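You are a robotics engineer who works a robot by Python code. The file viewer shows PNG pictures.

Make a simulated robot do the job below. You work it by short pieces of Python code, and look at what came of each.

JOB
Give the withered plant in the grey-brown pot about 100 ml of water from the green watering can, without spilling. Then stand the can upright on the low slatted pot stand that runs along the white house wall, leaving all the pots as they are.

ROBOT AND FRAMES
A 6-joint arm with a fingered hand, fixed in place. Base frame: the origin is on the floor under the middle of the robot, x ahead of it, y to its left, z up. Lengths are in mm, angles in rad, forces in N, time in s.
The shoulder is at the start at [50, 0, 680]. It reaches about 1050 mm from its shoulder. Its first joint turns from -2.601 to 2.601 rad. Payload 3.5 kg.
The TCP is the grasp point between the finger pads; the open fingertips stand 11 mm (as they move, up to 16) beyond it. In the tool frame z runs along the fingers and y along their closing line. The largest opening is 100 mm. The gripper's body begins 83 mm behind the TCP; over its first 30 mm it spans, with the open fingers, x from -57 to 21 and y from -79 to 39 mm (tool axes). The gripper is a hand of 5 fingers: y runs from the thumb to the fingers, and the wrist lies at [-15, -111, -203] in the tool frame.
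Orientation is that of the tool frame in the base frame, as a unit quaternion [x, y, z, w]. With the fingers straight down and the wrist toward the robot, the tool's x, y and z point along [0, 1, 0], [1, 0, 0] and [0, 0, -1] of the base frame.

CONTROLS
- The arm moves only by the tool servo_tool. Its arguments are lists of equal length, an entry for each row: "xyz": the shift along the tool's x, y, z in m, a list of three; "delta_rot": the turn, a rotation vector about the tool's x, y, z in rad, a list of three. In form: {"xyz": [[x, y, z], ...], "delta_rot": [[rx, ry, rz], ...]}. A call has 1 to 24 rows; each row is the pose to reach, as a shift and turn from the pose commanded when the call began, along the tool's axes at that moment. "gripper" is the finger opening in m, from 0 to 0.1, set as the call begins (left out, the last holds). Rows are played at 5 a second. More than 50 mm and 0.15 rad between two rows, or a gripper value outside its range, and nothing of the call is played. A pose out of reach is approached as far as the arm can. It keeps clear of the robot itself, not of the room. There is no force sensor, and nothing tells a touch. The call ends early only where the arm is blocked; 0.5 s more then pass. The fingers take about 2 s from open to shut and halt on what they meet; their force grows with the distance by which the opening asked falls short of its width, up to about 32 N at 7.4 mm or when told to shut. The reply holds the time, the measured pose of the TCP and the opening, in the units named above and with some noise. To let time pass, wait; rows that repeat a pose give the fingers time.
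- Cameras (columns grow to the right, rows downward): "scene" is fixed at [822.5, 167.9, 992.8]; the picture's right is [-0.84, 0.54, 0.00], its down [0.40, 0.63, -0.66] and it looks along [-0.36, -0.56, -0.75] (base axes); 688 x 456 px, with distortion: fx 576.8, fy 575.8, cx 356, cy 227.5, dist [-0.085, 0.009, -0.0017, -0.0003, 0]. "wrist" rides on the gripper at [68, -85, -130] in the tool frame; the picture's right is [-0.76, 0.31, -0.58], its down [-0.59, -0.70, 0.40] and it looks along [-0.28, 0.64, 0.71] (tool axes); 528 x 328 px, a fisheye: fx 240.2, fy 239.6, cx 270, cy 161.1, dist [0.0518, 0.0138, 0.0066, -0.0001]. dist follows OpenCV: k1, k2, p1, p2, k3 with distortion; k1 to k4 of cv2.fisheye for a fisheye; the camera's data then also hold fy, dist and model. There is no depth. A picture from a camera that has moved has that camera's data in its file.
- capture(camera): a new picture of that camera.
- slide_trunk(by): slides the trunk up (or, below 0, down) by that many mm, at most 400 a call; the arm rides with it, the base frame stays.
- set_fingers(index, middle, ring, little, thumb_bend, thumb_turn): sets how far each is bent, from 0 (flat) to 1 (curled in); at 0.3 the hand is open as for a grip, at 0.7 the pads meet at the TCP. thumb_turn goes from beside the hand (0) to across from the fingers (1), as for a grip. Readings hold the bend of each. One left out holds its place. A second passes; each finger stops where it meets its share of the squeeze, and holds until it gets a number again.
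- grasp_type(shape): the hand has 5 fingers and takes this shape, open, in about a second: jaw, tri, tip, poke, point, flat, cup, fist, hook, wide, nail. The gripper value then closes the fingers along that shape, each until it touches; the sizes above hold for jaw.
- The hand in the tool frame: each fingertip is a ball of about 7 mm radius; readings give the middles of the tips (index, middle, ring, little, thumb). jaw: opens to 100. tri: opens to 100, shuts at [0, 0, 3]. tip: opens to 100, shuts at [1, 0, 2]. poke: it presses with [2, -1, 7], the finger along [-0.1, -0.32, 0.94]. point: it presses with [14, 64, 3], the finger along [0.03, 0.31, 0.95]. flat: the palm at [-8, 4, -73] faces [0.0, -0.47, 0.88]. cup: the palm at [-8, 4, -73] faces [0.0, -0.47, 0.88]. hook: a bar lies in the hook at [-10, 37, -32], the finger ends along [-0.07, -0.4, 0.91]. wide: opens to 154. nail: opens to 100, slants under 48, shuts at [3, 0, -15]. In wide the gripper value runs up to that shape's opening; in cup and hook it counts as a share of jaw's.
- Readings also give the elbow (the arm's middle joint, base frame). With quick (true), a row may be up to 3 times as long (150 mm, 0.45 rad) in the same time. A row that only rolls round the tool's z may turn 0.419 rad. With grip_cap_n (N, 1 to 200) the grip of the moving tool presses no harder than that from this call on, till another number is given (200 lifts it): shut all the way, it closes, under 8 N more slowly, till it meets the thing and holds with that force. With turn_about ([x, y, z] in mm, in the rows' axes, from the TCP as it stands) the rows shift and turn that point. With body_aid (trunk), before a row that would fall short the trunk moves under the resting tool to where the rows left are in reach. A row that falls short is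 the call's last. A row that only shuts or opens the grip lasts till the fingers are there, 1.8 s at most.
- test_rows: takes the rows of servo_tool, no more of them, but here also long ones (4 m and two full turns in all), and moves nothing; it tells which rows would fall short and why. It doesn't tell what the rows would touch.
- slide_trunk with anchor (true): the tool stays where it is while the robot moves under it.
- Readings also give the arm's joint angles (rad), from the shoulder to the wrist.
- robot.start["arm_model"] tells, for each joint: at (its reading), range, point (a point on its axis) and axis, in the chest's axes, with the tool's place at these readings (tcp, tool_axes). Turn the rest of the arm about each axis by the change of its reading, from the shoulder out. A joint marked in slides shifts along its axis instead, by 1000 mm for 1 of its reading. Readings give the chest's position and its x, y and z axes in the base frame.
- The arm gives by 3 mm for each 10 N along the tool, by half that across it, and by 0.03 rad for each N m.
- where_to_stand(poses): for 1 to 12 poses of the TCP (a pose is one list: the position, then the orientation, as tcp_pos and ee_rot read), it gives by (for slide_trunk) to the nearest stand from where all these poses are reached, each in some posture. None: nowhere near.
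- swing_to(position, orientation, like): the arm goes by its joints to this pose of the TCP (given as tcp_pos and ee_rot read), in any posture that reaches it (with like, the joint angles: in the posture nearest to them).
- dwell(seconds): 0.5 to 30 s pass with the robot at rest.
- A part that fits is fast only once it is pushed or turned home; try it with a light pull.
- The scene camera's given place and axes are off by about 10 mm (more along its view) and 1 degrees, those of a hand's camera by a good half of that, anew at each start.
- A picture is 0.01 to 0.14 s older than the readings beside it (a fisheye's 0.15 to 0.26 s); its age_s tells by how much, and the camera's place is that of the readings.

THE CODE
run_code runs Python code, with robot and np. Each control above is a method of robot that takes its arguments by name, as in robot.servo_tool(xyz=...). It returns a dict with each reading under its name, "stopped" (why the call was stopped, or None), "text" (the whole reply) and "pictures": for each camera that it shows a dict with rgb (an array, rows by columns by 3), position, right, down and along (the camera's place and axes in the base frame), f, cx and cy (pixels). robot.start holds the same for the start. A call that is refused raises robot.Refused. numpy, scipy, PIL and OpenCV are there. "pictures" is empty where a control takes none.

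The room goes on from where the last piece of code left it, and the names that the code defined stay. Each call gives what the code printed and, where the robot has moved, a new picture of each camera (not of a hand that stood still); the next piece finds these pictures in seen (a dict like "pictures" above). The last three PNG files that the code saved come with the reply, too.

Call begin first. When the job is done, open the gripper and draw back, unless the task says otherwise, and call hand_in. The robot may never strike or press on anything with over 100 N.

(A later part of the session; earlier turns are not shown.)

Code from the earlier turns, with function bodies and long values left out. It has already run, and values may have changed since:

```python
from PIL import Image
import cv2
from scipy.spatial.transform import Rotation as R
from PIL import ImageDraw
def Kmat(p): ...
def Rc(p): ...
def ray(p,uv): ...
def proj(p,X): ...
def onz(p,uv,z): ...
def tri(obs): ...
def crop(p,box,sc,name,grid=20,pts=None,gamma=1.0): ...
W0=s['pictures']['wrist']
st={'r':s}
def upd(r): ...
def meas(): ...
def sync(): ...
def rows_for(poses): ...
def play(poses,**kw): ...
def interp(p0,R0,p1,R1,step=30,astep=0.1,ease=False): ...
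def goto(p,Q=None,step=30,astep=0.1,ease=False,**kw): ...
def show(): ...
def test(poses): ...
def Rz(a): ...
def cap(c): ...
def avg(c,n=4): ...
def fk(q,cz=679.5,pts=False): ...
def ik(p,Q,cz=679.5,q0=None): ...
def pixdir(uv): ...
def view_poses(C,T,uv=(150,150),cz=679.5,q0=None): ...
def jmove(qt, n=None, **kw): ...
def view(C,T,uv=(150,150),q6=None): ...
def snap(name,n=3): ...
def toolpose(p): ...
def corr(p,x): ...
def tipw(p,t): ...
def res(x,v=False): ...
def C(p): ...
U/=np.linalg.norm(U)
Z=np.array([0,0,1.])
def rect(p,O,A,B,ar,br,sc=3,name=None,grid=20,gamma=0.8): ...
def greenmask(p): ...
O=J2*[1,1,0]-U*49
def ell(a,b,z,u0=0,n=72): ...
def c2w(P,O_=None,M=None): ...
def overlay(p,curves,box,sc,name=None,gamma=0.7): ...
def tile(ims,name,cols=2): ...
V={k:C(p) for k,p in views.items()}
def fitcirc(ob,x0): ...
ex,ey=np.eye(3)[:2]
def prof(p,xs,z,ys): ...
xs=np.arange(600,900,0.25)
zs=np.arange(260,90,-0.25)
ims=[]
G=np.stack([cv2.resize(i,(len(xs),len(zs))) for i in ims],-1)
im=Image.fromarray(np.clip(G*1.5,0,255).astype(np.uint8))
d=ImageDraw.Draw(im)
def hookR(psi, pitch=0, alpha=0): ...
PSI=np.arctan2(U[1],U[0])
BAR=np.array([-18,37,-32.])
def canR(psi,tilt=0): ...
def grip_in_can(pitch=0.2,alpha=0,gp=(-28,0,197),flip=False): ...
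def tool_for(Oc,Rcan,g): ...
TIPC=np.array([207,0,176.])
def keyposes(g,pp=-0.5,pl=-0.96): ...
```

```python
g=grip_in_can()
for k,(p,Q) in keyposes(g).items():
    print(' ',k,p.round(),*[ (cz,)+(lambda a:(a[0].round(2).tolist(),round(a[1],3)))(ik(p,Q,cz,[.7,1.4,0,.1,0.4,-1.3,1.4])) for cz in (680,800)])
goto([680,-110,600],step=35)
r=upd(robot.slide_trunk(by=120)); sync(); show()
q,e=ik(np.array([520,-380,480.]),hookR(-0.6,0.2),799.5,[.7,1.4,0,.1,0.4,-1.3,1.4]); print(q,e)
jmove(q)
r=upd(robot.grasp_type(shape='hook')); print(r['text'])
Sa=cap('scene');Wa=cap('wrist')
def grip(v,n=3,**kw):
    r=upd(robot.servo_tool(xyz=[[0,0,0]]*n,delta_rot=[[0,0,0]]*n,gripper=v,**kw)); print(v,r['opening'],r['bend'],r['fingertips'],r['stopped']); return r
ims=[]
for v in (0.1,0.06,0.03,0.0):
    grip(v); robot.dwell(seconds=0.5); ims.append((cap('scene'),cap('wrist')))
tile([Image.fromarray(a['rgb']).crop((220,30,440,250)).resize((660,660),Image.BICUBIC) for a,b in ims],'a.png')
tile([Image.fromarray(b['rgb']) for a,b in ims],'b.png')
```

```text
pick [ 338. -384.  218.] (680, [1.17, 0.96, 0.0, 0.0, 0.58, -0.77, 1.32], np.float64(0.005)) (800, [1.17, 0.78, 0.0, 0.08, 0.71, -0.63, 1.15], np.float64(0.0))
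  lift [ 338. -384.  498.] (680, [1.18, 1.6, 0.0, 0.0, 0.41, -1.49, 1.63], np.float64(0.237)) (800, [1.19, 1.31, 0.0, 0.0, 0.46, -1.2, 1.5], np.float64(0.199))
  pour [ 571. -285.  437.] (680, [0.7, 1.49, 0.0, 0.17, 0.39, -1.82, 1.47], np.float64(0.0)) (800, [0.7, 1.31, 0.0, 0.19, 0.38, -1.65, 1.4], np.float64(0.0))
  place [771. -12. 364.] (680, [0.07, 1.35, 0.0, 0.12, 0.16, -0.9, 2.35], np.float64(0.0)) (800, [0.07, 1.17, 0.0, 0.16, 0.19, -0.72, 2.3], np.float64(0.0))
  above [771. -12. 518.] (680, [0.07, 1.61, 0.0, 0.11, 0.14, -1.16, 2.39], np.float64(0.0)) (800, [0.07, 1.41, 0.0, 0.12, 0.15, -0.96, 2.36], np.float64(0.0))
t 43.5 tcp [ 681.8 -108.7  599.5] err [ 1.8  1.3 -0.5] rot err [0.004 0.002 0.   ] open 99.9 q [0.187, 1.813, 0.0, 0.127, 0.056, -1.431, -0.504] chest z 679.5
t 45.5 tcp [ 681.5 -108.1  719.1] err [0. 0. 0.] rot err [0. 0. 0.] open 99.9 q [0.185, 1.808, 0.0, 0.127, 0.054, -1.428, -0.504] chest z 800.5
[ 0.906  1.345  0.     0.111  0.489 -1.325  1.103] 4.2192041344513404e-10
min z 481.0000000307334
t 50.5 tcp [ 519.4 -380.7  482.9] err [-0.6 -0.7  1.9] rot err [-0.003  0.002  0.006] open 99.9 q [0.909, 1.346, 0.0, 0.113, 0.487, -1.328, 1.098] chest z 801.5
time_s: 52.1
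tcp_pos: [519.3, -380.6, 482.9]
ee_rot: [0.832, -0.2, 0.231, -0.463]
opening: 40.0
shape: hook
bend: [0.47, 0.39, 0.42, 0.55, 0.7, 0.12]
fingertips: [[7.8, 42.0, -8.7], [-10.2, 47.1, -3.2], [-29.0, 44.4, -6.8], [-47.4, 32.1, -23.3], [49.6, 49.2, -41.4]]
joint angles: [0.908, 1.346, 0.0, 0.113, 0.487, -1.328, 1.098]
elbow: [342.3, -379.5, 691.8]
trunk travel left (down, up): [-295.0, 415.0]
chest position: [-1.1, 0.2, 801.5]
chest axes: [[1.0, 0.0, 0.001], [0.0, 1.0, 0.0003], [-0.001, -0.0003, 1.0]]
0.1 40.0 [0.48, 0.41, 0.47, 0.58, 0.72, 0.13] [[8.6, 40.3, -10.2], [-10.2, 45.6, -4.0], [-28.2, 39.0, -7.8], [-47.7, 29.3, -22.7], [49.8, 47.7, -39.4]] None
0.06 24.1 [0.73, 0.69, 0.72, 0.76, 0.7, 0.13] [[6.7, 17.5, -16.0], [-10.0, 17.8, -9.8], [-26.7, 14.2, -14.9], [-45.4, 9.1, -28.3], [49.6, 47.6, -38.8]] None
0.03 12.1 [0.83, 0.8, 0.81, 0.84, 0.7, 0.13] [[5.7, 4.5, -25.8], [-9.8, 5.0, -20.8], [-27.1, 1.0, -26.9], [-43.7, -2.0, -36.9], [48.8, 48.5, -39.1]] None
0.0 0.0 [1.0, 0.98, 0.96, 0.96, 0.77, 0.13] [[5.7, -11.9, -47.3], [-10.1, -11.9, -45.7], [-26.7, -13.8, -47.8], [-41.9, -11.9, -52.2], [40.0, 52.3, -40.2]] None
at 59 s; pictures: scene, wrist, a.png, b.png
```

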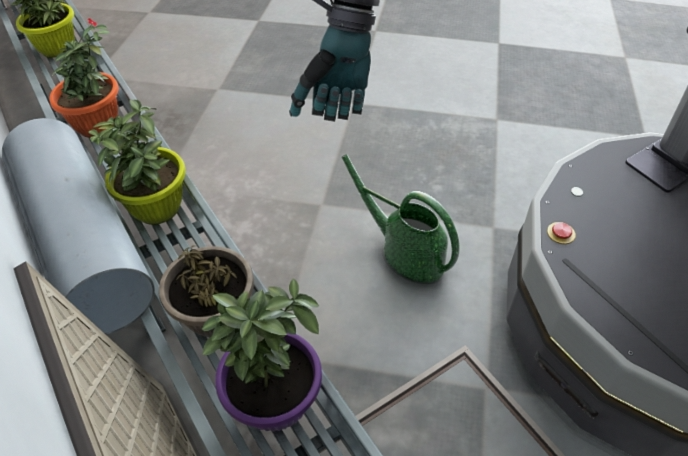

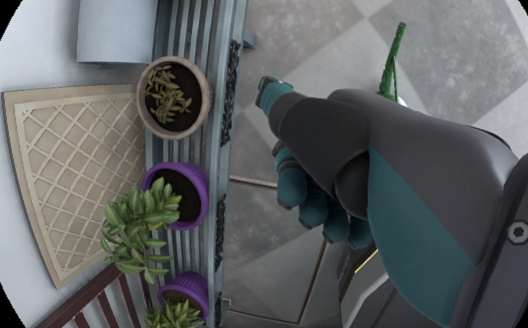

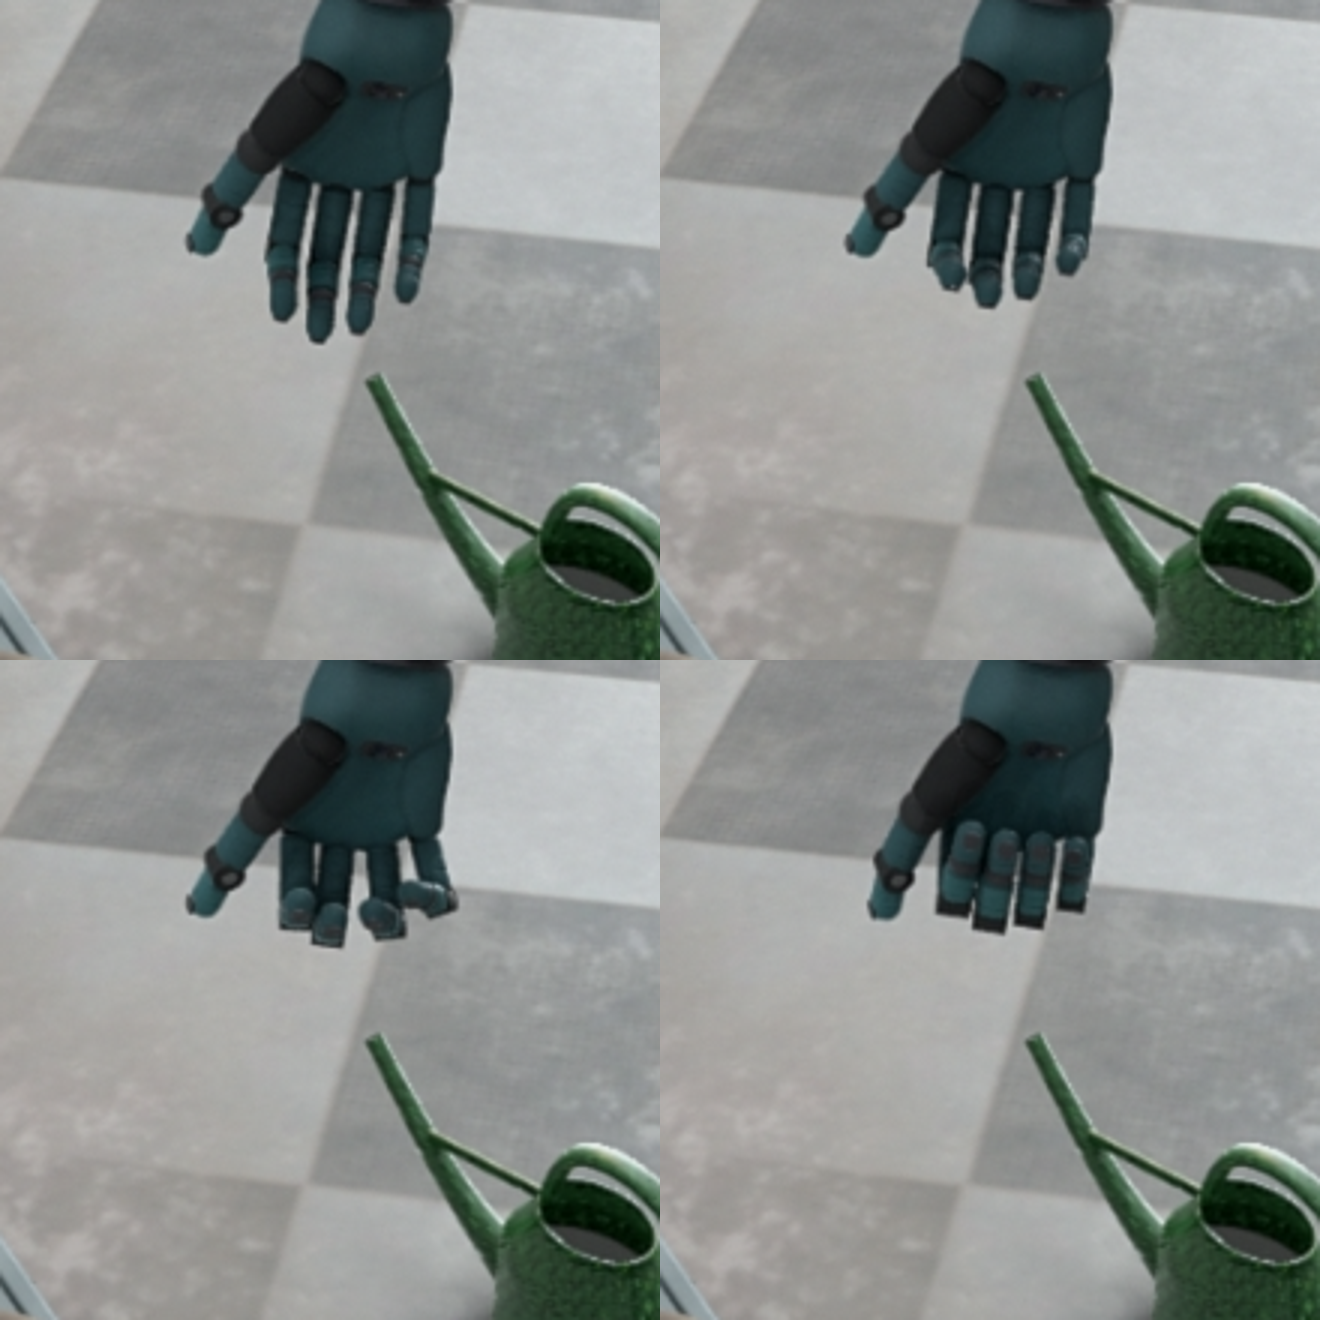

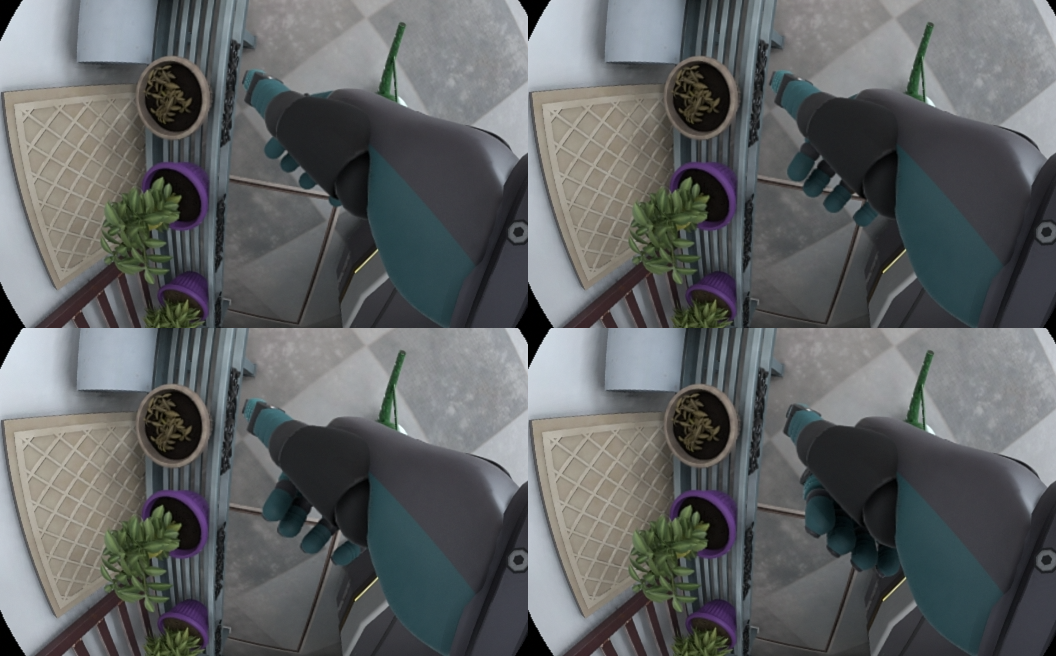

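```python
grip(0.1)
Pv=np.array([600,-250,620.]); dcam=V['S']['position']-Pv; dcam/=np.linalg.norm(dcam)
for sg in (1,-1):
    Q0=R.align_vectors([dcam*sg],[[1,0,0]])[0]
    for a in np.arange(0,6.28,0.4):
        Q=R.from_rotvec(dcam*a)*Q0
        q,e=ik(Pv,Q,800,[.5,1.4,0,.1,0.0,-1.,0.5*sg])
        if e<1e-3: print(sg,round(a,1),q,fk(q,800,True)[2].round())
```

```text
0.1 39.8 [0.49, 0.41, 0.47, 0.58, 0.7, 0.13] [[7.8, 40.4, -9.5], [-10.1, 44.8, -3.1], [-28.8, 39.1, -8.0], [-48.5, 27.6, -22.8], [49.9, 48.0, -39.2]] None
1 1.6 [0.197 0.966 0.    0.099 0.717 1.669 0.157] [516. -94. 471.]
1 2.0 [0.258 0.983 0.    0.011 0.609 1.23  0.195] [ 444. -105.  527.]
1 3.6 [ 0.686  1.524  0.     0.033  0.76  -1.068 -0.201] [ 446. -325.  776.]
1 4.0 [ 0.68   1.56   0.     0.122  0.679 -1.486 -0.15 ] [ 518. -380.  793.]
1 4.4 [ 0.644  1.545  0.     0.211  0.625 -1.849 -0.136] [ 601. -416.  782.]
-1 4.8 [ 0.174  1.054  0.     0.234 -2.387 -1.959  0.091] [ 660. -108.  447.]
-1 5.2 [ 0.147  1.01   0.     0.148 -2.408 -1.608  0.095] [575. -79. 466.]
-1 5.6 [ 0.164  1.001  0.     0.057 -2.463 -1.208  0.12 ] [495. -74. 511.]
at 61 s; pictures: scene, wrist
```

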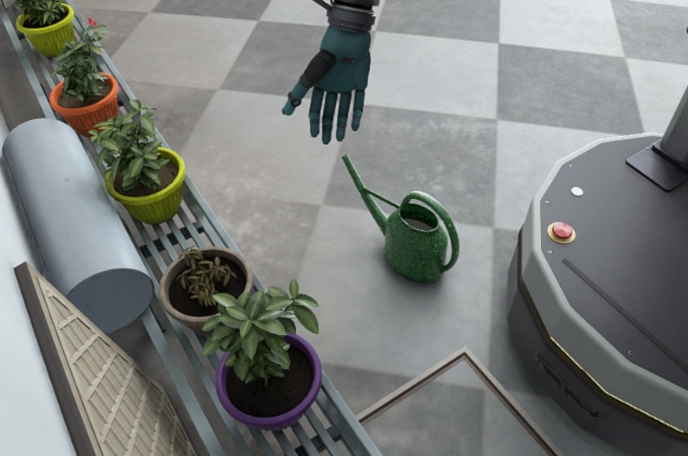

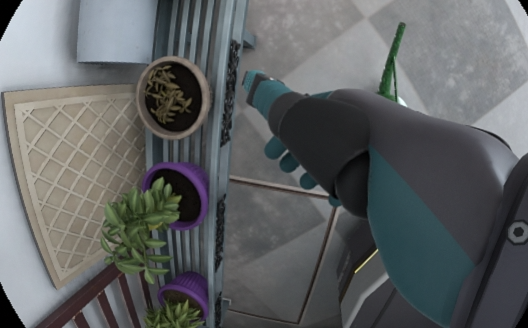

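```python
Pv=np.array([640,-200,660.]); dcam=V['S']['position']-Pv; dcam/=np.linalg.norm(dcam)
Q0=R.align_vectors([dcam],[[1,0,0]])[0]; Q=R.from_rotvec(dcam*3.7)*Q0
q,e=ik(Pv,Q,800,[.5,1.4,0,.1,0.7,-1.,0]); print(q,e); jmove(q)
ims=[]
for v in (0.1,0.05,0.02,0.0):
    grip(v); robot.dwell(seconds=0.5); p=C(cap('scene')); mp,mR=meas(); M=mR.as_matrix()
    ims.append(rect(p,mp+M[:,0]*5,M[:,1],M[:,2],(-50,90),(-120,20),4.5,grid=10,gamma=0.55))
tile(ims,'a.png')
r=grip(0.1)
```

```text
[ 0.575  1.608  0.     0.057  0.703 -1.155 -0.063] 3.805462155349396e-09
min z 481.0000000307334
t 63.6 tcp [ 640.1 -202.1  664.3] err [ 0.1 -2.1  2.8] rot err [-0.002 -0.    -0.001] open 39.8 q [0.579, 1.611, 0.0, 0.059, 0.7, -1.159, -0.065] chest z 801.5
0.1 39.8 [0.49, 0.41, 0.47, 0.58, 0.7, 0.13] [[7.8, 40.4, -9.5], [-10.1, 44.8, -3.1], [-28.8, 39.1, -8.0], [-48.5, 27.6, -22.8], [49.9, 48.0, -39.2]] None
0.05 20.0 [0.77, 0.73, 0.75, 0.78, 0.72, 0.13] [[6.5, 11.8, -18.6], [-10.0, 12.3, -14.4], [-27.4, 9.8, -17.6], [-44.5, 5.1, -30.6], [49.1, 48.0, -39.3]] None
0.02 8.0 [0.87, 0.85, 0.85, 0.88, 0.73, 0.13] [[6.5, -0.8, -30.2], [-9.6, -2.1, -25.6], [-25.7, -5.2, -30.4], [-43.1, -6.5, -41.1], [47.9, 48.3, -39.3]] None
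0.0 0.0 [1.0, 0.99, 0.97, 0.96, 0.78, 0.13] [[6.9, -11.4, -48.3], [-10.3, -12.5, -44.9], [-26.0, -13.9, -48.3], [-42.3, -12.0, -51.7], [39.5, 52.0, -41.1]] None
0.1 39.5 [0.49, 0.42, 0.47, 0.58, 0.71, 0.13] [[8.7, 39.7, -8.0], [-10.5, 43.7, -3.6], [-28.6, 38.8, -8.8], [-48.8, 29.1, -22.8], [49.8, 47.7, -39.7]] None
at 73 s; pictures: scene, wrist, a.png
```

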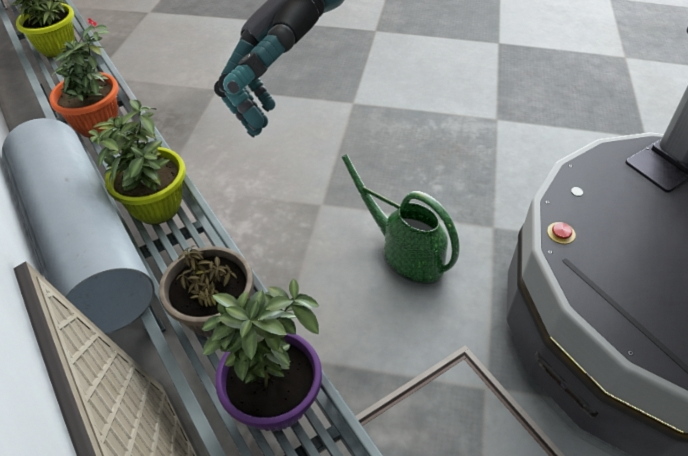

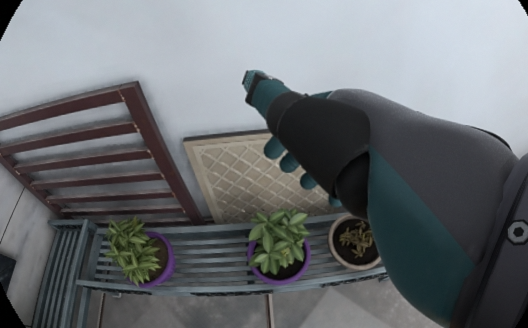

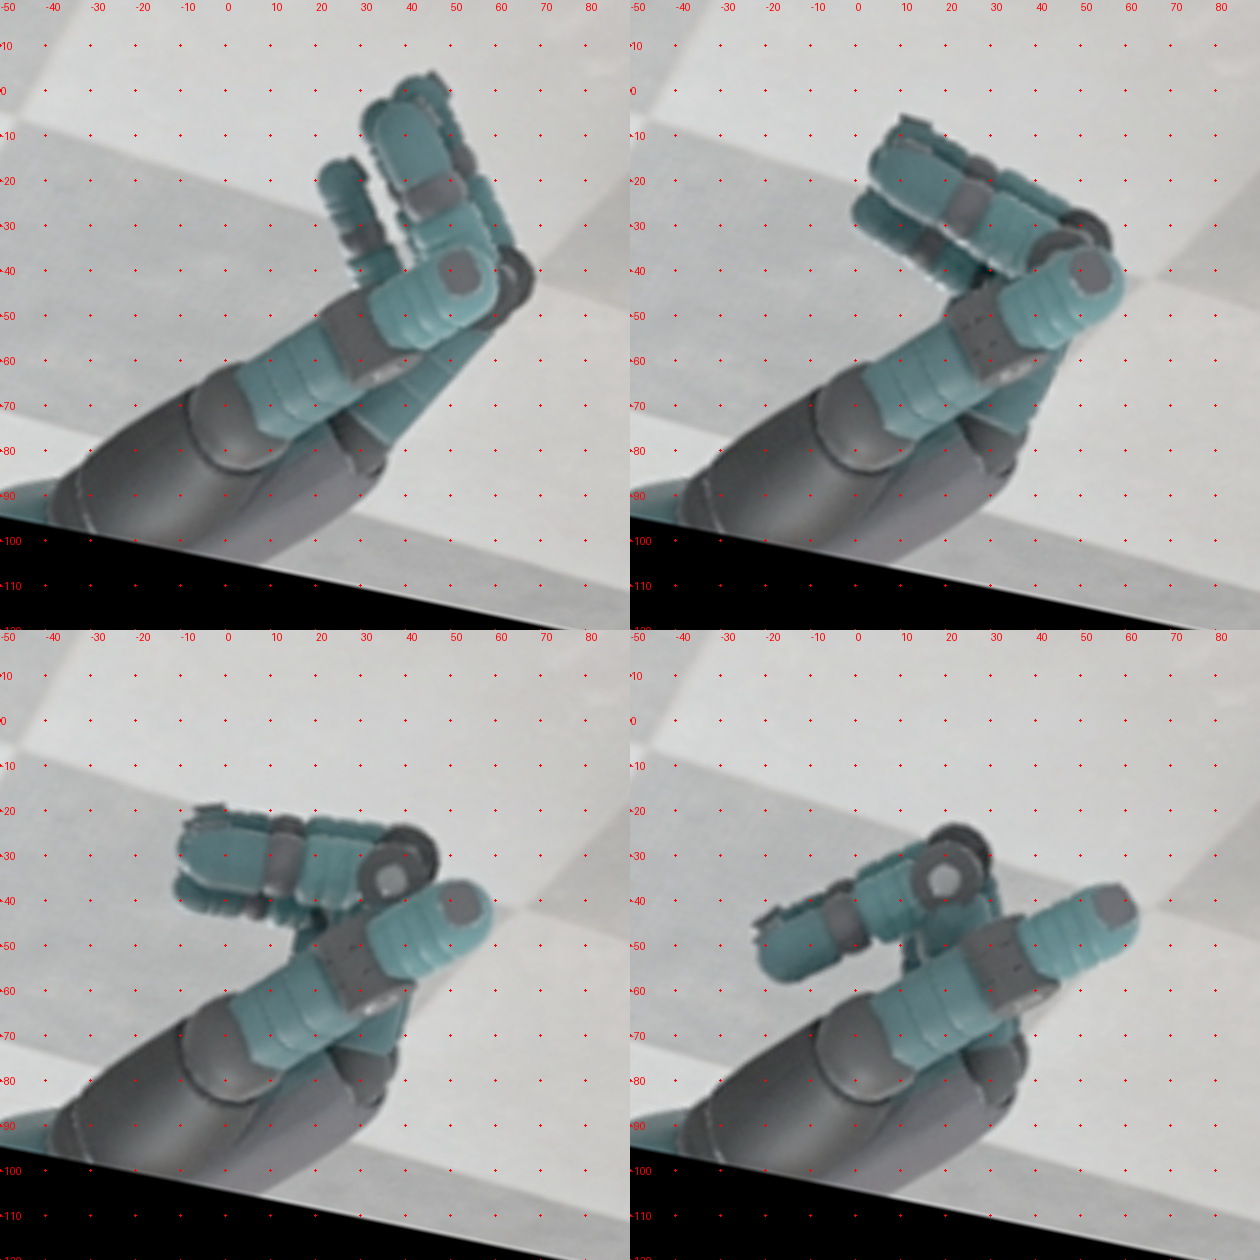

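```python
def xfn(t):
    t=np.array(t,float).reshape(-1,3); return np.c_[t[:,0],.882*t[:,1]+.471*t[:,2],-.471*t[:,1]+.882*t[:,2]].round(0)
def sf(**kw):
    r=upd(robot.set_fingers(**kw)); return r
r=sf(index=0.2,middle=0.2,ring=0.2,little=0.2); print(r['bend'],xfn(r['fingertips']))
for tt in (0.0,0.25,0.5,0.75,1.0):
    out=[]
    for tb in (0.0,0.3,0.5,0.7,0.85,1.0):
        r=sf(thumb_turn=tt,thumb_bend=tb); r=upd(robot.dwell(seconds=0.7)); out.append((r['bend'][4:],xfn(r['fingertips'])[4].tolist()))
    print(tt,out)
r=sf(thumb_turn=0.1,thumb_bend=0.3)
for b in (0.5,0.7,0.85,1.0):
    sf(index=b,middle=b,ring=b,little=b); r=upd(robot.dwell(seconds=0.7)); print(b,r['bend'],xfn(r['fingertips']).tolist())
```

```text
[0.41, 0.26, 0.36, 0.46, 0.71, 0.14] [[  7.  41. -25.]
 [-11.  57. -31.]
 [-27.  44. -26.]
 [-47.  28. -36.]
 [ 50.  23. -57.]]
0.0 [([0.15, 0.08], [108.0, -75.0, -56.0]), ([0.3, 0.11], [107.0, -61.0, -58.0]), ([0.4, 0.11], [98.0, -39.0, -59.0]), ([0.82, 0.14], [89.0, -16.0, -60.0]), ([0.38, 0.2], [76.0, -4.0, -54.0]), ([1.0, 0.18], [37.0, 9.0, -65.0])]
0.25 [([0.0, 0.24], [95.0, -70.0, -22.0]), ([0.24, 0.24], [93.0, -60.0, -20.0]), ([0.39, 0.24], [84.0, -35.0, -27.0]), ([0.38, 0.25], [73.0, -10.0, -34.0]), ([0.92, 0.25], [59.0, 4.0, -43.0]), ([1.0, 0.24], [34.0, 10.0, -59.0])]
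0.5 [([0.04, 0.57], [72.0, -68.0, 8.0]), ([0.07, 0.56], [71.0, -57.0, 9.0]), ([0.08, 0.58], [69.0, -51.0, 8.0]), ([0.77, 0.42], [61.0, -17.0, -2.0]), ([0.94, 0.27], [47.0, 5.0, -31.0]), ([1.0, 0.31], [30.0, 10.0, -52.0])]
0.75 [([0.03, 0.81], [40.0, -64.0, 26.0]), ([0.07, 0.81], [38.0, -53.0, 25.0]), ([0.08, 0.84], [35.0, -47.0, 25.0]), ([0.15, 0.8], [32.0, -21.0, 17.0]), ([0.87, 0.61], [30.0, -1.0, -2.0]), ([1.0, 0.33], [31.0, 10.0, -54.0])]
1.0 [([0.03, 1.0], [4.0, -61.0, 32.0]), ([0.07, 1.0], [-0.0, -50.0, 30.0]), ([0.08, 1.0], [-2.0, -43.0, 28.0]), ([0.17, 1.0], [-3.0, -17.0, 18.0]), ([0.93, 0.91], [4.0, 7.0, -9.0]), ([1.0, 0.31], [26.0, 10.0, -49.0])]
0.5 [0.5, 0.5, 0.49, 0.5, 0.3, 0.17] [[6.0, 31.0, -12.0], [-11.0, 29.0, -11.0], [-27.0, 30.0, -15.0], [-48.0, 23.0, -26.0], [104.0, -59.0, -42.0]]
0.7 [0.7, 0.7, 0.7, 0.7, 0.3, 0.17] [[6.0, 7.0, -1.0], [-10.0, 8.0, 1.0], [-27.0, 6.0, -4.0], [-49.0, 2.0, -14.0], [104.0, -59.0, -42.0]]
0.85 [0.71, 0.85, 0.85, 0.85, 0.3, 0.17] [[7.0, 5.0, 0.0], [-9.0, -20.0, -8.0], [-24.0, -24.0, -12.0], [-39.0, -26.0, -16.0], [104.0, -59.0, -42.0]]
1.0 [0.85, 1.0, 1.0, 1.0, 0.3, 0.12] [[4.0, -19.0, -10.0], [-10.0, -38.0, -31.0], [-23.0, -43.0, -34.0], [-36.0, -44.0, -39.0], [104.0, -59.0, -42.0]]
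at 136 s; pictures: scene, wrist
```

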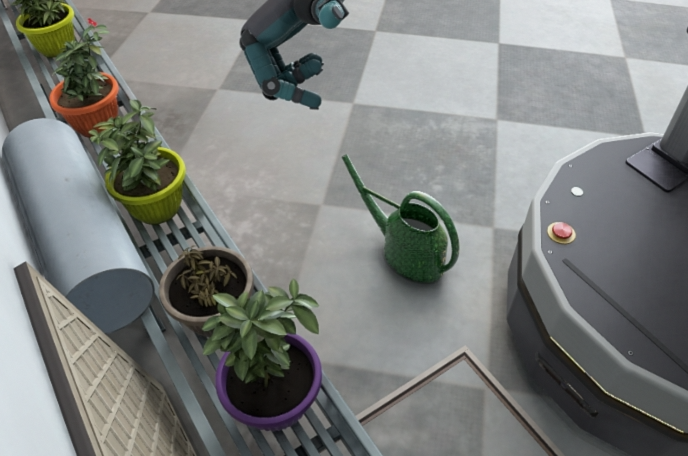

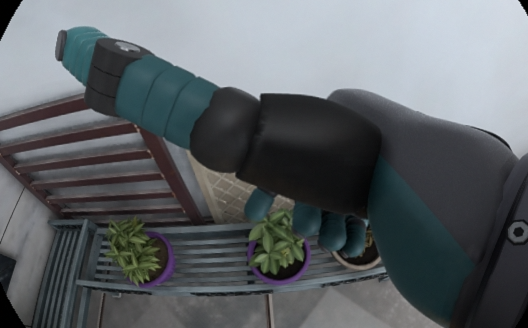

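```python
def fr(tag=''):
    r=st['r']; print(tag,r['time_s'],r['opening'],r['bend'],xfn(r['fingertips']).tolist())
def wait(t): return upd(robot.dwell(seconds=t))
fr('now'); wait(1); fr()
upd(robot.grasp_type(shape='hook')); wait(1); fr('hook')
sf(thumb_bend=0.3,thumb_turn=0.0); wait(1); fr('thumb out')
for b in (0.65,0.8,1.0):
    sf(index=b,middle=b,ring=b,little=b); fr(b); wait(1); fr(b)
p=C(cap('scene')); mp,mR=meas(); M=mR.as_matrix()
a=rect(p,mp+M[:,0]*5,M[:,1],M[:,2],(-50,90),(-120,20),4.5,grid=10,gamma=0.55)
upd(robot.servo_tool(xyz=[[0.0005,0,0]],delta_rot=[[0,0,0]],gripper=0.0)); fr('shut short')
sf(thumb_bend=0.3,thumb_turn=0.0); fr('thumb out'); wait(1); fr()
p=C(cap('scene')); mp,mR=meas(); M=mR.as_matrix()
b=rect(p,mp+M[:,0]*5,M[:,1],M[:,2],(-50,90),(-120,20),4.5,grid=10,gamma=0.55)
tile([a,b],'a.png')
```

```text
now 135.7 97.6 [0.85, 1.0, 1.0, 1.0, 0.3, 0.12] [[4.0, -19.0, -10.0], [-10.0, -38.0, -31.0], [-23.0, -43.0, -34.0], [-36.0, -44.0, -39.0], [104.0, -59.0, -42.0]]
 136.7 91.0 [0.94, 1.0, 1.0, 1.0, 0.3, 0.12] [[4.0, -32.0, -22.0], [-10.0, -38.0, -31.0], [-23.0, -43.0, -34.0], [-36.0, -44.0, -39.0], [104.0, -59.0, -42.0]]
hook 138.6 40.3 [0.48, 0.42, 0.47, 0.58, 0.71, 0.13] [[9.0, 31.0, -27.0], [-11.0, 37.0, -23.0], [-29.0, 31.0, -26.0], [-48.0, 15.0, -34.0], [51.0, 23.0, -56.0]]
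thumb out 140.8 123.0 [0.48, 0.42, 0.47, 0.58, 0.3, 0.07] [[9.0, 31.0, -27.0], [-11.0, 37.0, -23.0], [-29.0, 31.0, -26.0], [-48.0, 15.0, -34.0], [107.0, -61.0, -57.0]]
0.65 142.0 119.1 [0.69, 0.63, 0.64, 0.72, 0.3, 0.07] [[6.0, 15.0, -8.0], [-11.0, 15.0, -3.0], [-27.0, 14.0, -7.0], [-47.0, 1.0, -17.0], [107.0, -61.0, -57.0]]
0.65 143.0 119.0 [0.7, 0.65, 0.65, 0.66, 0.3, 0.07] [[5.0, 8.0, -2.0], [-11.0, 13.0, -2.0], [-26.0, 13.0, -7.0], [-48.0, 7.0, -17.0], [107.0, -61.0, -57.0]]
0.8 144.2 110.6 [0.8, 0.8, 0.8, 0.8, 0.3, 0.07] [[4.0, -11.0, -3.0], [-10.0, -12.0, -4.0], [-25.0, -15.0, -7.0], [-42.0, -16.0, -14.0], [107.0, -61.0, -57.0]]
0.8 145.2 110.3 [0.8, 0.8, 0.8, 0.8, 0.3, 0.07] [[5.0, -12.0, -2.0], [-10.0, -12.0, -4.0], [-25.0, -15.0, -7.0], [-42.0, -16.0, -14.0], [107.0, -61.0, -57.0]]
1.0 146.5 103.1 [0.88, 0.97, 0.96, 0.91, 0.3, 0.07] [[4.0, -24.0, -11.0], [-8.0, -37.0, -23.0], [-24.0, -41.0, -26.0], [-36.0, -35.0, -24.0], [107.0, -61.0, -57.0]]
1.0 147.5 95.5 [0.97, 1.0, 1.0, 0.99, 0.3, 0.07] [[4.0, -34.0, -26.0], [-10.0, -38.0, -31.0], [-23.0, -43.0, -34.0], [-36.0, -42.0, -37.0], [107.0, -61.0, -57.0]]
shut short 148.2 0.0 [0.99, 1.0, 1.0, 0.99, 0.75, 0.13] [[6.0, -35.0, -31.0], [-10.0, -37.0, -33.0], [-26.0, -42.0, -35.0], [-40.0, -42.0, -38.0], [50.0, 22.0, -57.0]]
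thumb out 149.4 88.6 [1.0, 1.0, 1.0, 1.0, 0.3, 0.11] [[6.0, -39.0, -35.0], [-9.0, -40.0, -38.0], [-26.0, -43.0, -40.0], [-41.0, -45.0, -40.0], [106.0, -56.0, -56.0]]
 150.4 90.0 [1.0, 1.0, 1.0, 1.0, 0.3, 0.09] [[6.0, -39.0, -35.0], [-9.0, -40.0, -38.0], [-26.0, -43.0, -40.0], [-41.0, -45.0, -40.0], [107.0, -61.0, -56.0]]
at 150 s; pictures: scene, wrist, a.png
```

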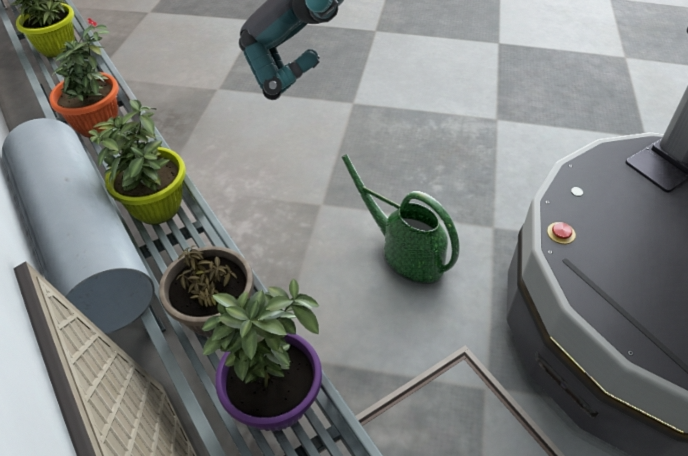

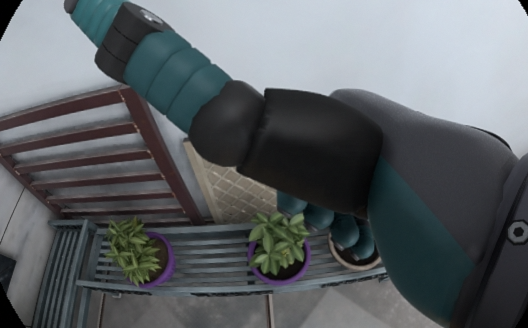

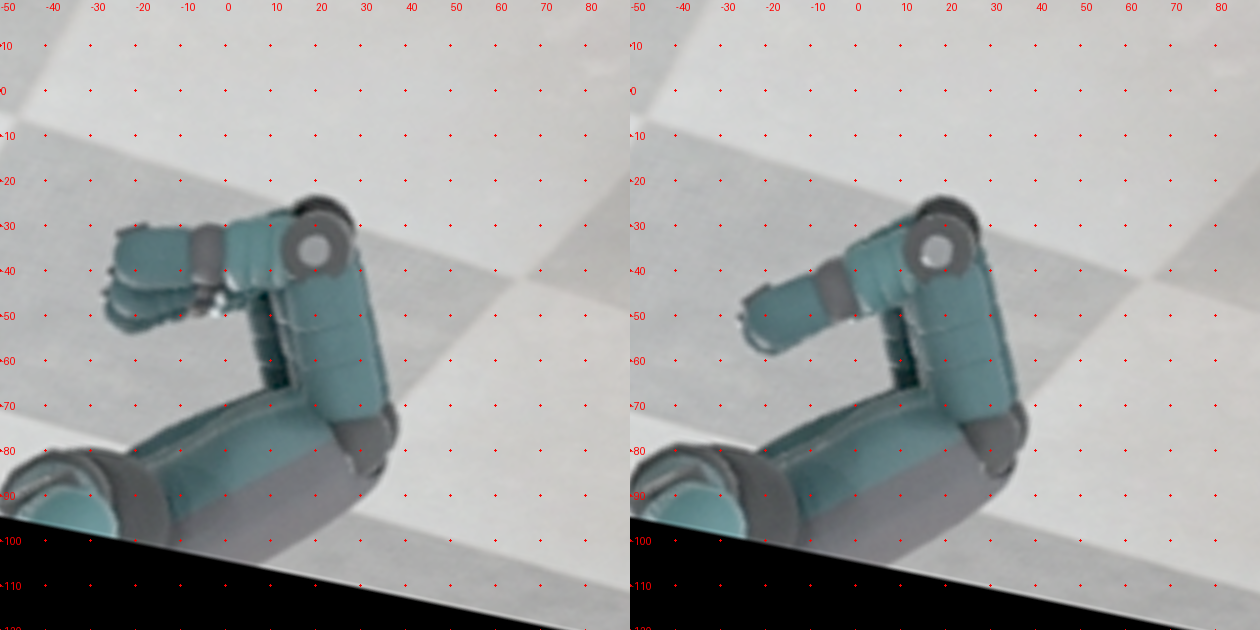

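```python
def fromxfn(x,f,n): return np.array([x,.882*f-.471*n,.471*f+.882*n])
TH=0.47; GP=np.array([-36,0,196.])
def gpose(fb,nb,th=TH):
    Q=hookR(0,th); return GP-Q.apply(fromxfn(-20,fb,nb)),Q
HANDLE=np.array([(41,135),(36,157),(26,180),(11,194),(-4,199),(-16,200),(-34,197),(-54,187),(-72,170),(-86,145),(-94,115),(-96,92),(-93,65),(-79,33)],float)
upd(robot.grasp_type(shape='hook')); wait(1); sf(thumb_bend=0.3,thumb_turn=0.0); wait(0.5); fr()
ft=np.array(st['r']['fingertips'])
for fb,nb in ((-15,10),(-15,-55),(-29,-55)):
    gp_,gQ=gpose(fb,nb); print(fb,nb,(gp_+gQ.apply(ft)).round().tolist())
    p,Q=tool_for(O,canR(PSI),(gp_,gQ))
    for cz in (740,770,800,830):
        q,e=ik(p,Q,cz,[1.1,.8,0,.05,.7,-.6,1.1]); print('   ',cz,q,round(e,3),fk(q,cz,True)[2].round())
G=gpose(-29,-55.5)
for k,(p,Q) in keyposes(G).items():
    print(' ',k,p.round(),*[ (cz,)+(lambda a:(a[0].round(2).tolist(),round(a[1],3)))(ik(p,Q,cz,[.7,1.4,0,.1,0.4,-1.3,1.4])) for cz in (800,950)])
```

```text
154.0 122.6 [0.48, 0.41, 0.47, 0.58, 0.3, 0.1] [[8.0, 33.0, -28.0], [-10.0, 38.0, -24.0], [-28.0, 31.0, -26.0], [-49.0, 15.0, -34.0], [107.0, -61.0, -56.0]]
-15 10 [[11.0, -38.0, 166.0], [-3.0, -34.0, 153.0], [-22.0, -36.0, 152.0], [-48.0, -44.0, 156.0], [56.0, -66.0, 294.0]]
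    740 [ 1.304  0.727  0.     0.032  1.078 -0.476  0.585] 0.0 [ 139. -329.  358.]
    770 [ 1.304  0.689  0.     0.055  1.145 -0.459  0.511] 0.0 [ 139. -329.  358.]
    800 [ 1.304  0.663  0.     0.078  1.178 -0.451  0.469] 0.012 [ 140. -332.  360.]
    830 [ 1.303  0.663  0.     0.102  1.116 -0.461  0.522] 0.061 [ 144. -346.  371.]
-15 -55 [[11.0, 27.0, 166.0], [-3.0, 31.0, 153.0], [-22.0, 29.0, 152.0], [-48.0, 21.0, 156.0], [56.0, -1.0, 294.0]]
    740 [ 1.117  0.739  0.     0.038  1.059 -0.372  0.759] 0.0 [ 202. -314.  358.]
    770 [ 1.117  0.702  0.     0.06   1.147 -0.355  0.665] 0.0 [ 202. -314.  358.]
    800 [ 1.117  0.668  0.     0.083  1.235 -0.342  0.571] 0.0 [ 202. -314.  358.]
    830 [ 1.117  0.663  0.     0.107  1.175 -0.349  0.623] 0.042 [ 208. -325.  367.]
-29 -55 [[17.0, 27.0, 154.0], [4.0, 31.0, 141.0], [-16.0, 29.0, 139.0], [-42.0, 21.0, 144.0], [63.0, -1.0, 282.0]]
    740 [ 1.121  0.732  0.     0.051  1.075 -0.37   0.738] 0.0 [ 203. -320.  345.]
    770 [ 1.121  0.696  0.     0.074  1.161 -0.355  0.646] 0.0 [ 203. -320.  345.]
    800 [ 1.121  0.663  0.     0.097  1.244 -0.343  0.558] 0.001 [ 204. -321.  345.]
    830 [ 1.121  0.663  0.     0.121  1.162 -0.352  0.631] 0.049 [ 210. -334.  357.]
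  pick [ 350. -391.  179.] (800, [1.12, 0.66, 0.0, 0.1, 1.24, -0.34, 0.56], np.float64(0.001)) (950, [1.12, 0.66, 0.0, 0.22, 0.88, -0.41, 0.88], np.float64(0.244))
  lift [ 350. -391.  459.] (800, [1.16, 1.15, 0.0, 0.0, 0.59, -0.81, 1.25], np.float64(0.251)) (950, [1.12, 0.83, 0.0, 0.0, 0.88, -0.42, 0.95], np.float64(0.0))
  pour [ 567. -271.  399.] (800, [0.7, 1.23, 0.0, 0.14, 0.44, -1.34, 1.24], np.float64(0.0)) (950, [0.7, 1.02, 0.0, 0.2, 0.47, -1.15, 1.15], np.float64(0.0))
  place [785. -14. 325.] (800, [0.01, 1.08, 0.0, 0.17, -0.21, -0.46, 2.58], np.float64(0.0)) (950, [0.01, 0.9, 0.0, 0.25, -0.33, -0.29, 2.71], np.float64(0.0))
  above [785. -14. 479.] (800, [0.01, 1.31, 0.0, 0.11, -0.15, -0.69, 2.5], np.float64(0.0)) (950, [0.01, 1.08, 0.0, 0.17, -0.21, -0.47, 2.57], np.float64(0.0))
at 154 s; pictures: scene, wrist
```

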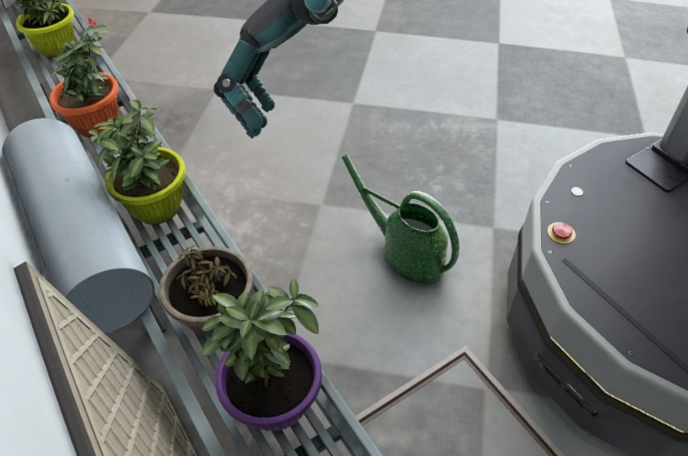

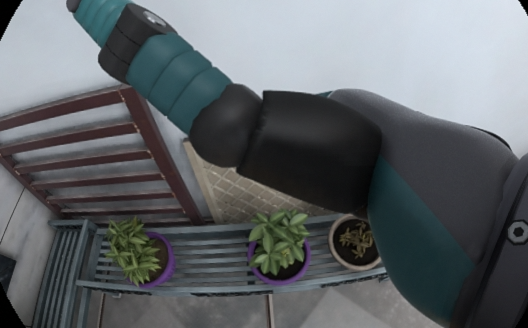

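```python
sf(thumb_bend=0.3,thumb_turn=1.0); wait(0.5); fr()
upd(robot.slide_trunk(by=150)); sync(); show()
p,Q=tool_for(O,canR(PSI),gpose(-15,10))
cz=st['r']['chest position'][2]
q,e=ik(p+[0,0,cz-760],Q,cz,[1.3,.7,0,.05,1.1,-.46,0.5]); print(q,e)
jmove(q); goto(p+[0,0,cz-760],Q)
upd(robot.slide_trunk(by=-110)); sync(); show()
W=C(snap('g0'))
def canpts():
    H=np.c_[HANDLE[:,0],np.zeros(len(HANDLE)),HANDLE[:,1]]
    Hs=np.concatenate([np.linspace(H[i],H[i+1],4,endpoint=False) for i in range(len(H)-1)])
    sp=np.linspace([148,0,117],[207,0,176],10); strut=np.linspace([49,0,132.6],[148,0,118],12)
    return [(ell(72,50,0),'red'),(ell(45,31,135),'magenta'),(Hs+[0,9.5,0],'yellow'),(Hs-[0,9.5,0],'yellow'),(sp,'cyan'),(strut,'cyan')]
def canov(Oc,Rcan): return [(Oc+Rcan.apply(P),c) for P,c in canpts()]
overlay(W,canov(O,canR(PSI)),(0,0,400,328),3,'a.png')
```

```text
155.8 85.7 [0.48, 0.41, 0.47, 0.58, 0.29, 0.92] [[8.0, 33.0, -28.0], [-10.0, 38.0, -24.0], [-28.0, 31.0, -26.0], [-49.0, 15.0, -34.0], [10.0, -51.0, 31.0]]
t 158.3 tcp [ 639.3 -202.6  813.1] err [0. 0. 0.] rot err [0. 0. 0.] open 84.2 q [0.579, 1.609, 0.0, 0.059, 0.7, -1.157, -0.066] chest z 949.9
[ 1.304  0.701  0.     0.047  1.123 -0.464  0.535] 6.722063032910481e-11
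min z 381.5857728526306
t 162.2 tcp [ 284.3 -398.1  377.8] err [-0.242  0.952 -3.786] rot err [ 0.    -0.001 -0.004] open 84.2 q [1.306, 0.695, 0.0, 0.051, 1.127, -0.461, 0.529] chest z 951.9
t 162.4 tcp [ 284.7 -398.1  377.9] err [ 0.158  0.952 -3.686] rot err [0.002 0.002 0.001] open 84.2 q [1.302, 0.696, 0.0, 0.051, 1.121, -0.459, 0.536] chest z 951.9
t 164.2 tcp [ 285.2 -398.9  268.8] err [0. 0. 0.] rot err [0. 0. 0.] open 84.2 q [1.302, 0.702, 0.0, 0.049, 1.114, -0.461, 0.545] chest z 838.7
at 165 s; pictures: scene, wrist, a.png
```

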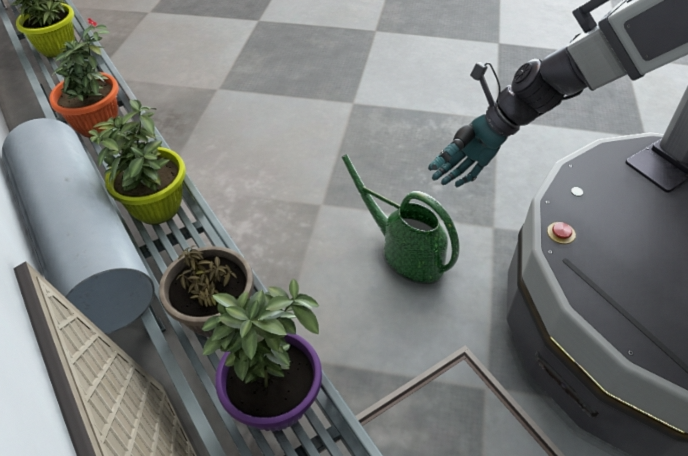

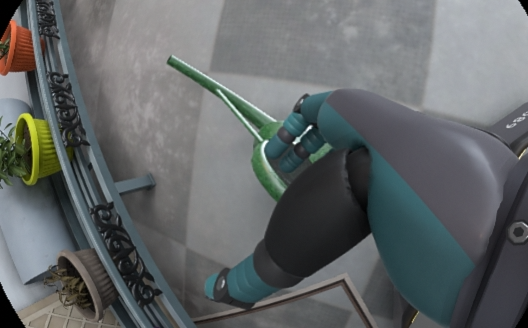

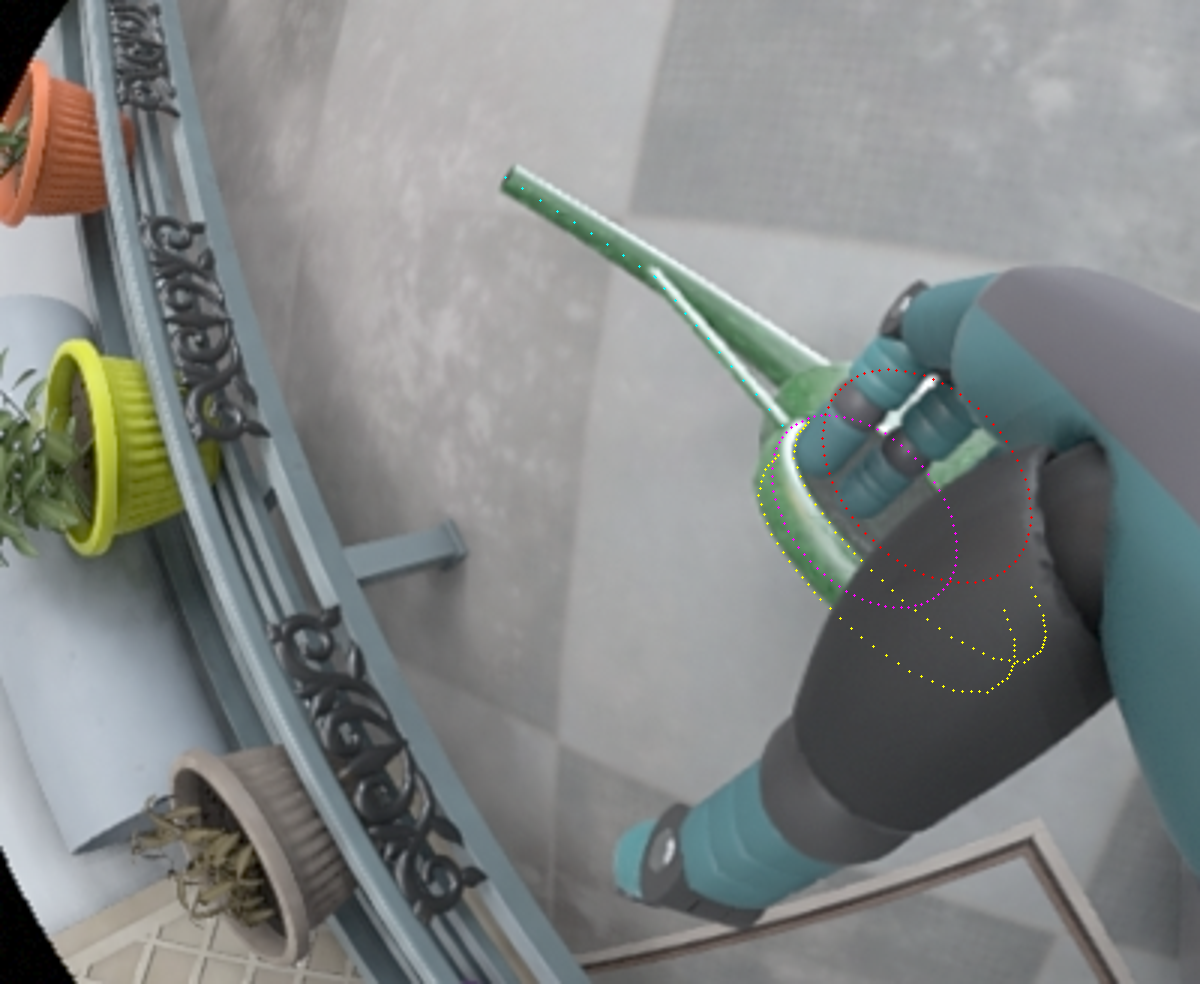

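```python
p,Q=tool_for(O,canR(PSI),gpose(-15,10))
upd(robot.slide_trunk(by=float(p[2]-meas()[0][2]))); wait(0.5); sync(); goto(p,Q,step=8)
p1,Q=tool_for(O,canR(PSI),gpose(-15,-25)); goto(p1,Q,step=6)
W=C(snap('g1'));Sg=C(avg('scene',3))
mp,mR=meas(); print('tips in can',canR(PSI).inv().apply(mp+mR.apply(st['r']['fingertips'])-O).round())
overlay(W,canov(O,canR(PSI)),(50,0,400,280),3,'a.png')
crop(Sg,(330,130,530,300),5,'b.png',grid=0,gamma=0.7)
```

```text
t 167.2 tcp [ 285.2 -398.9  190. ] err [ 0.658  0.152 -1.686] rot err [-0.003 -0.005  0.003] open 84.2 q [1.309, 0.696, 0.0, 0.051, 1.141, -0.466, 0.51] chest z 763.3
t 168.8 tcp [ 318.6 -390.9  190.7] err [-0.064  0.38  -0.986] rot err [-0.002 -0.005  0.001] open 84.2 q [1.208, 0.7, 0.0, 0.052, 1.154, -0.407, 0.585] chest z 763.3
tips in can [[ 10.  -3. 165.]
 [ -3.   2. 152.]
 [-22.  -1. 151.]
 [-49.  -9. 155.]
 [-34.  55. 235.]]
at 169 s; pictures: scene, wrist, a.png, b.png
```

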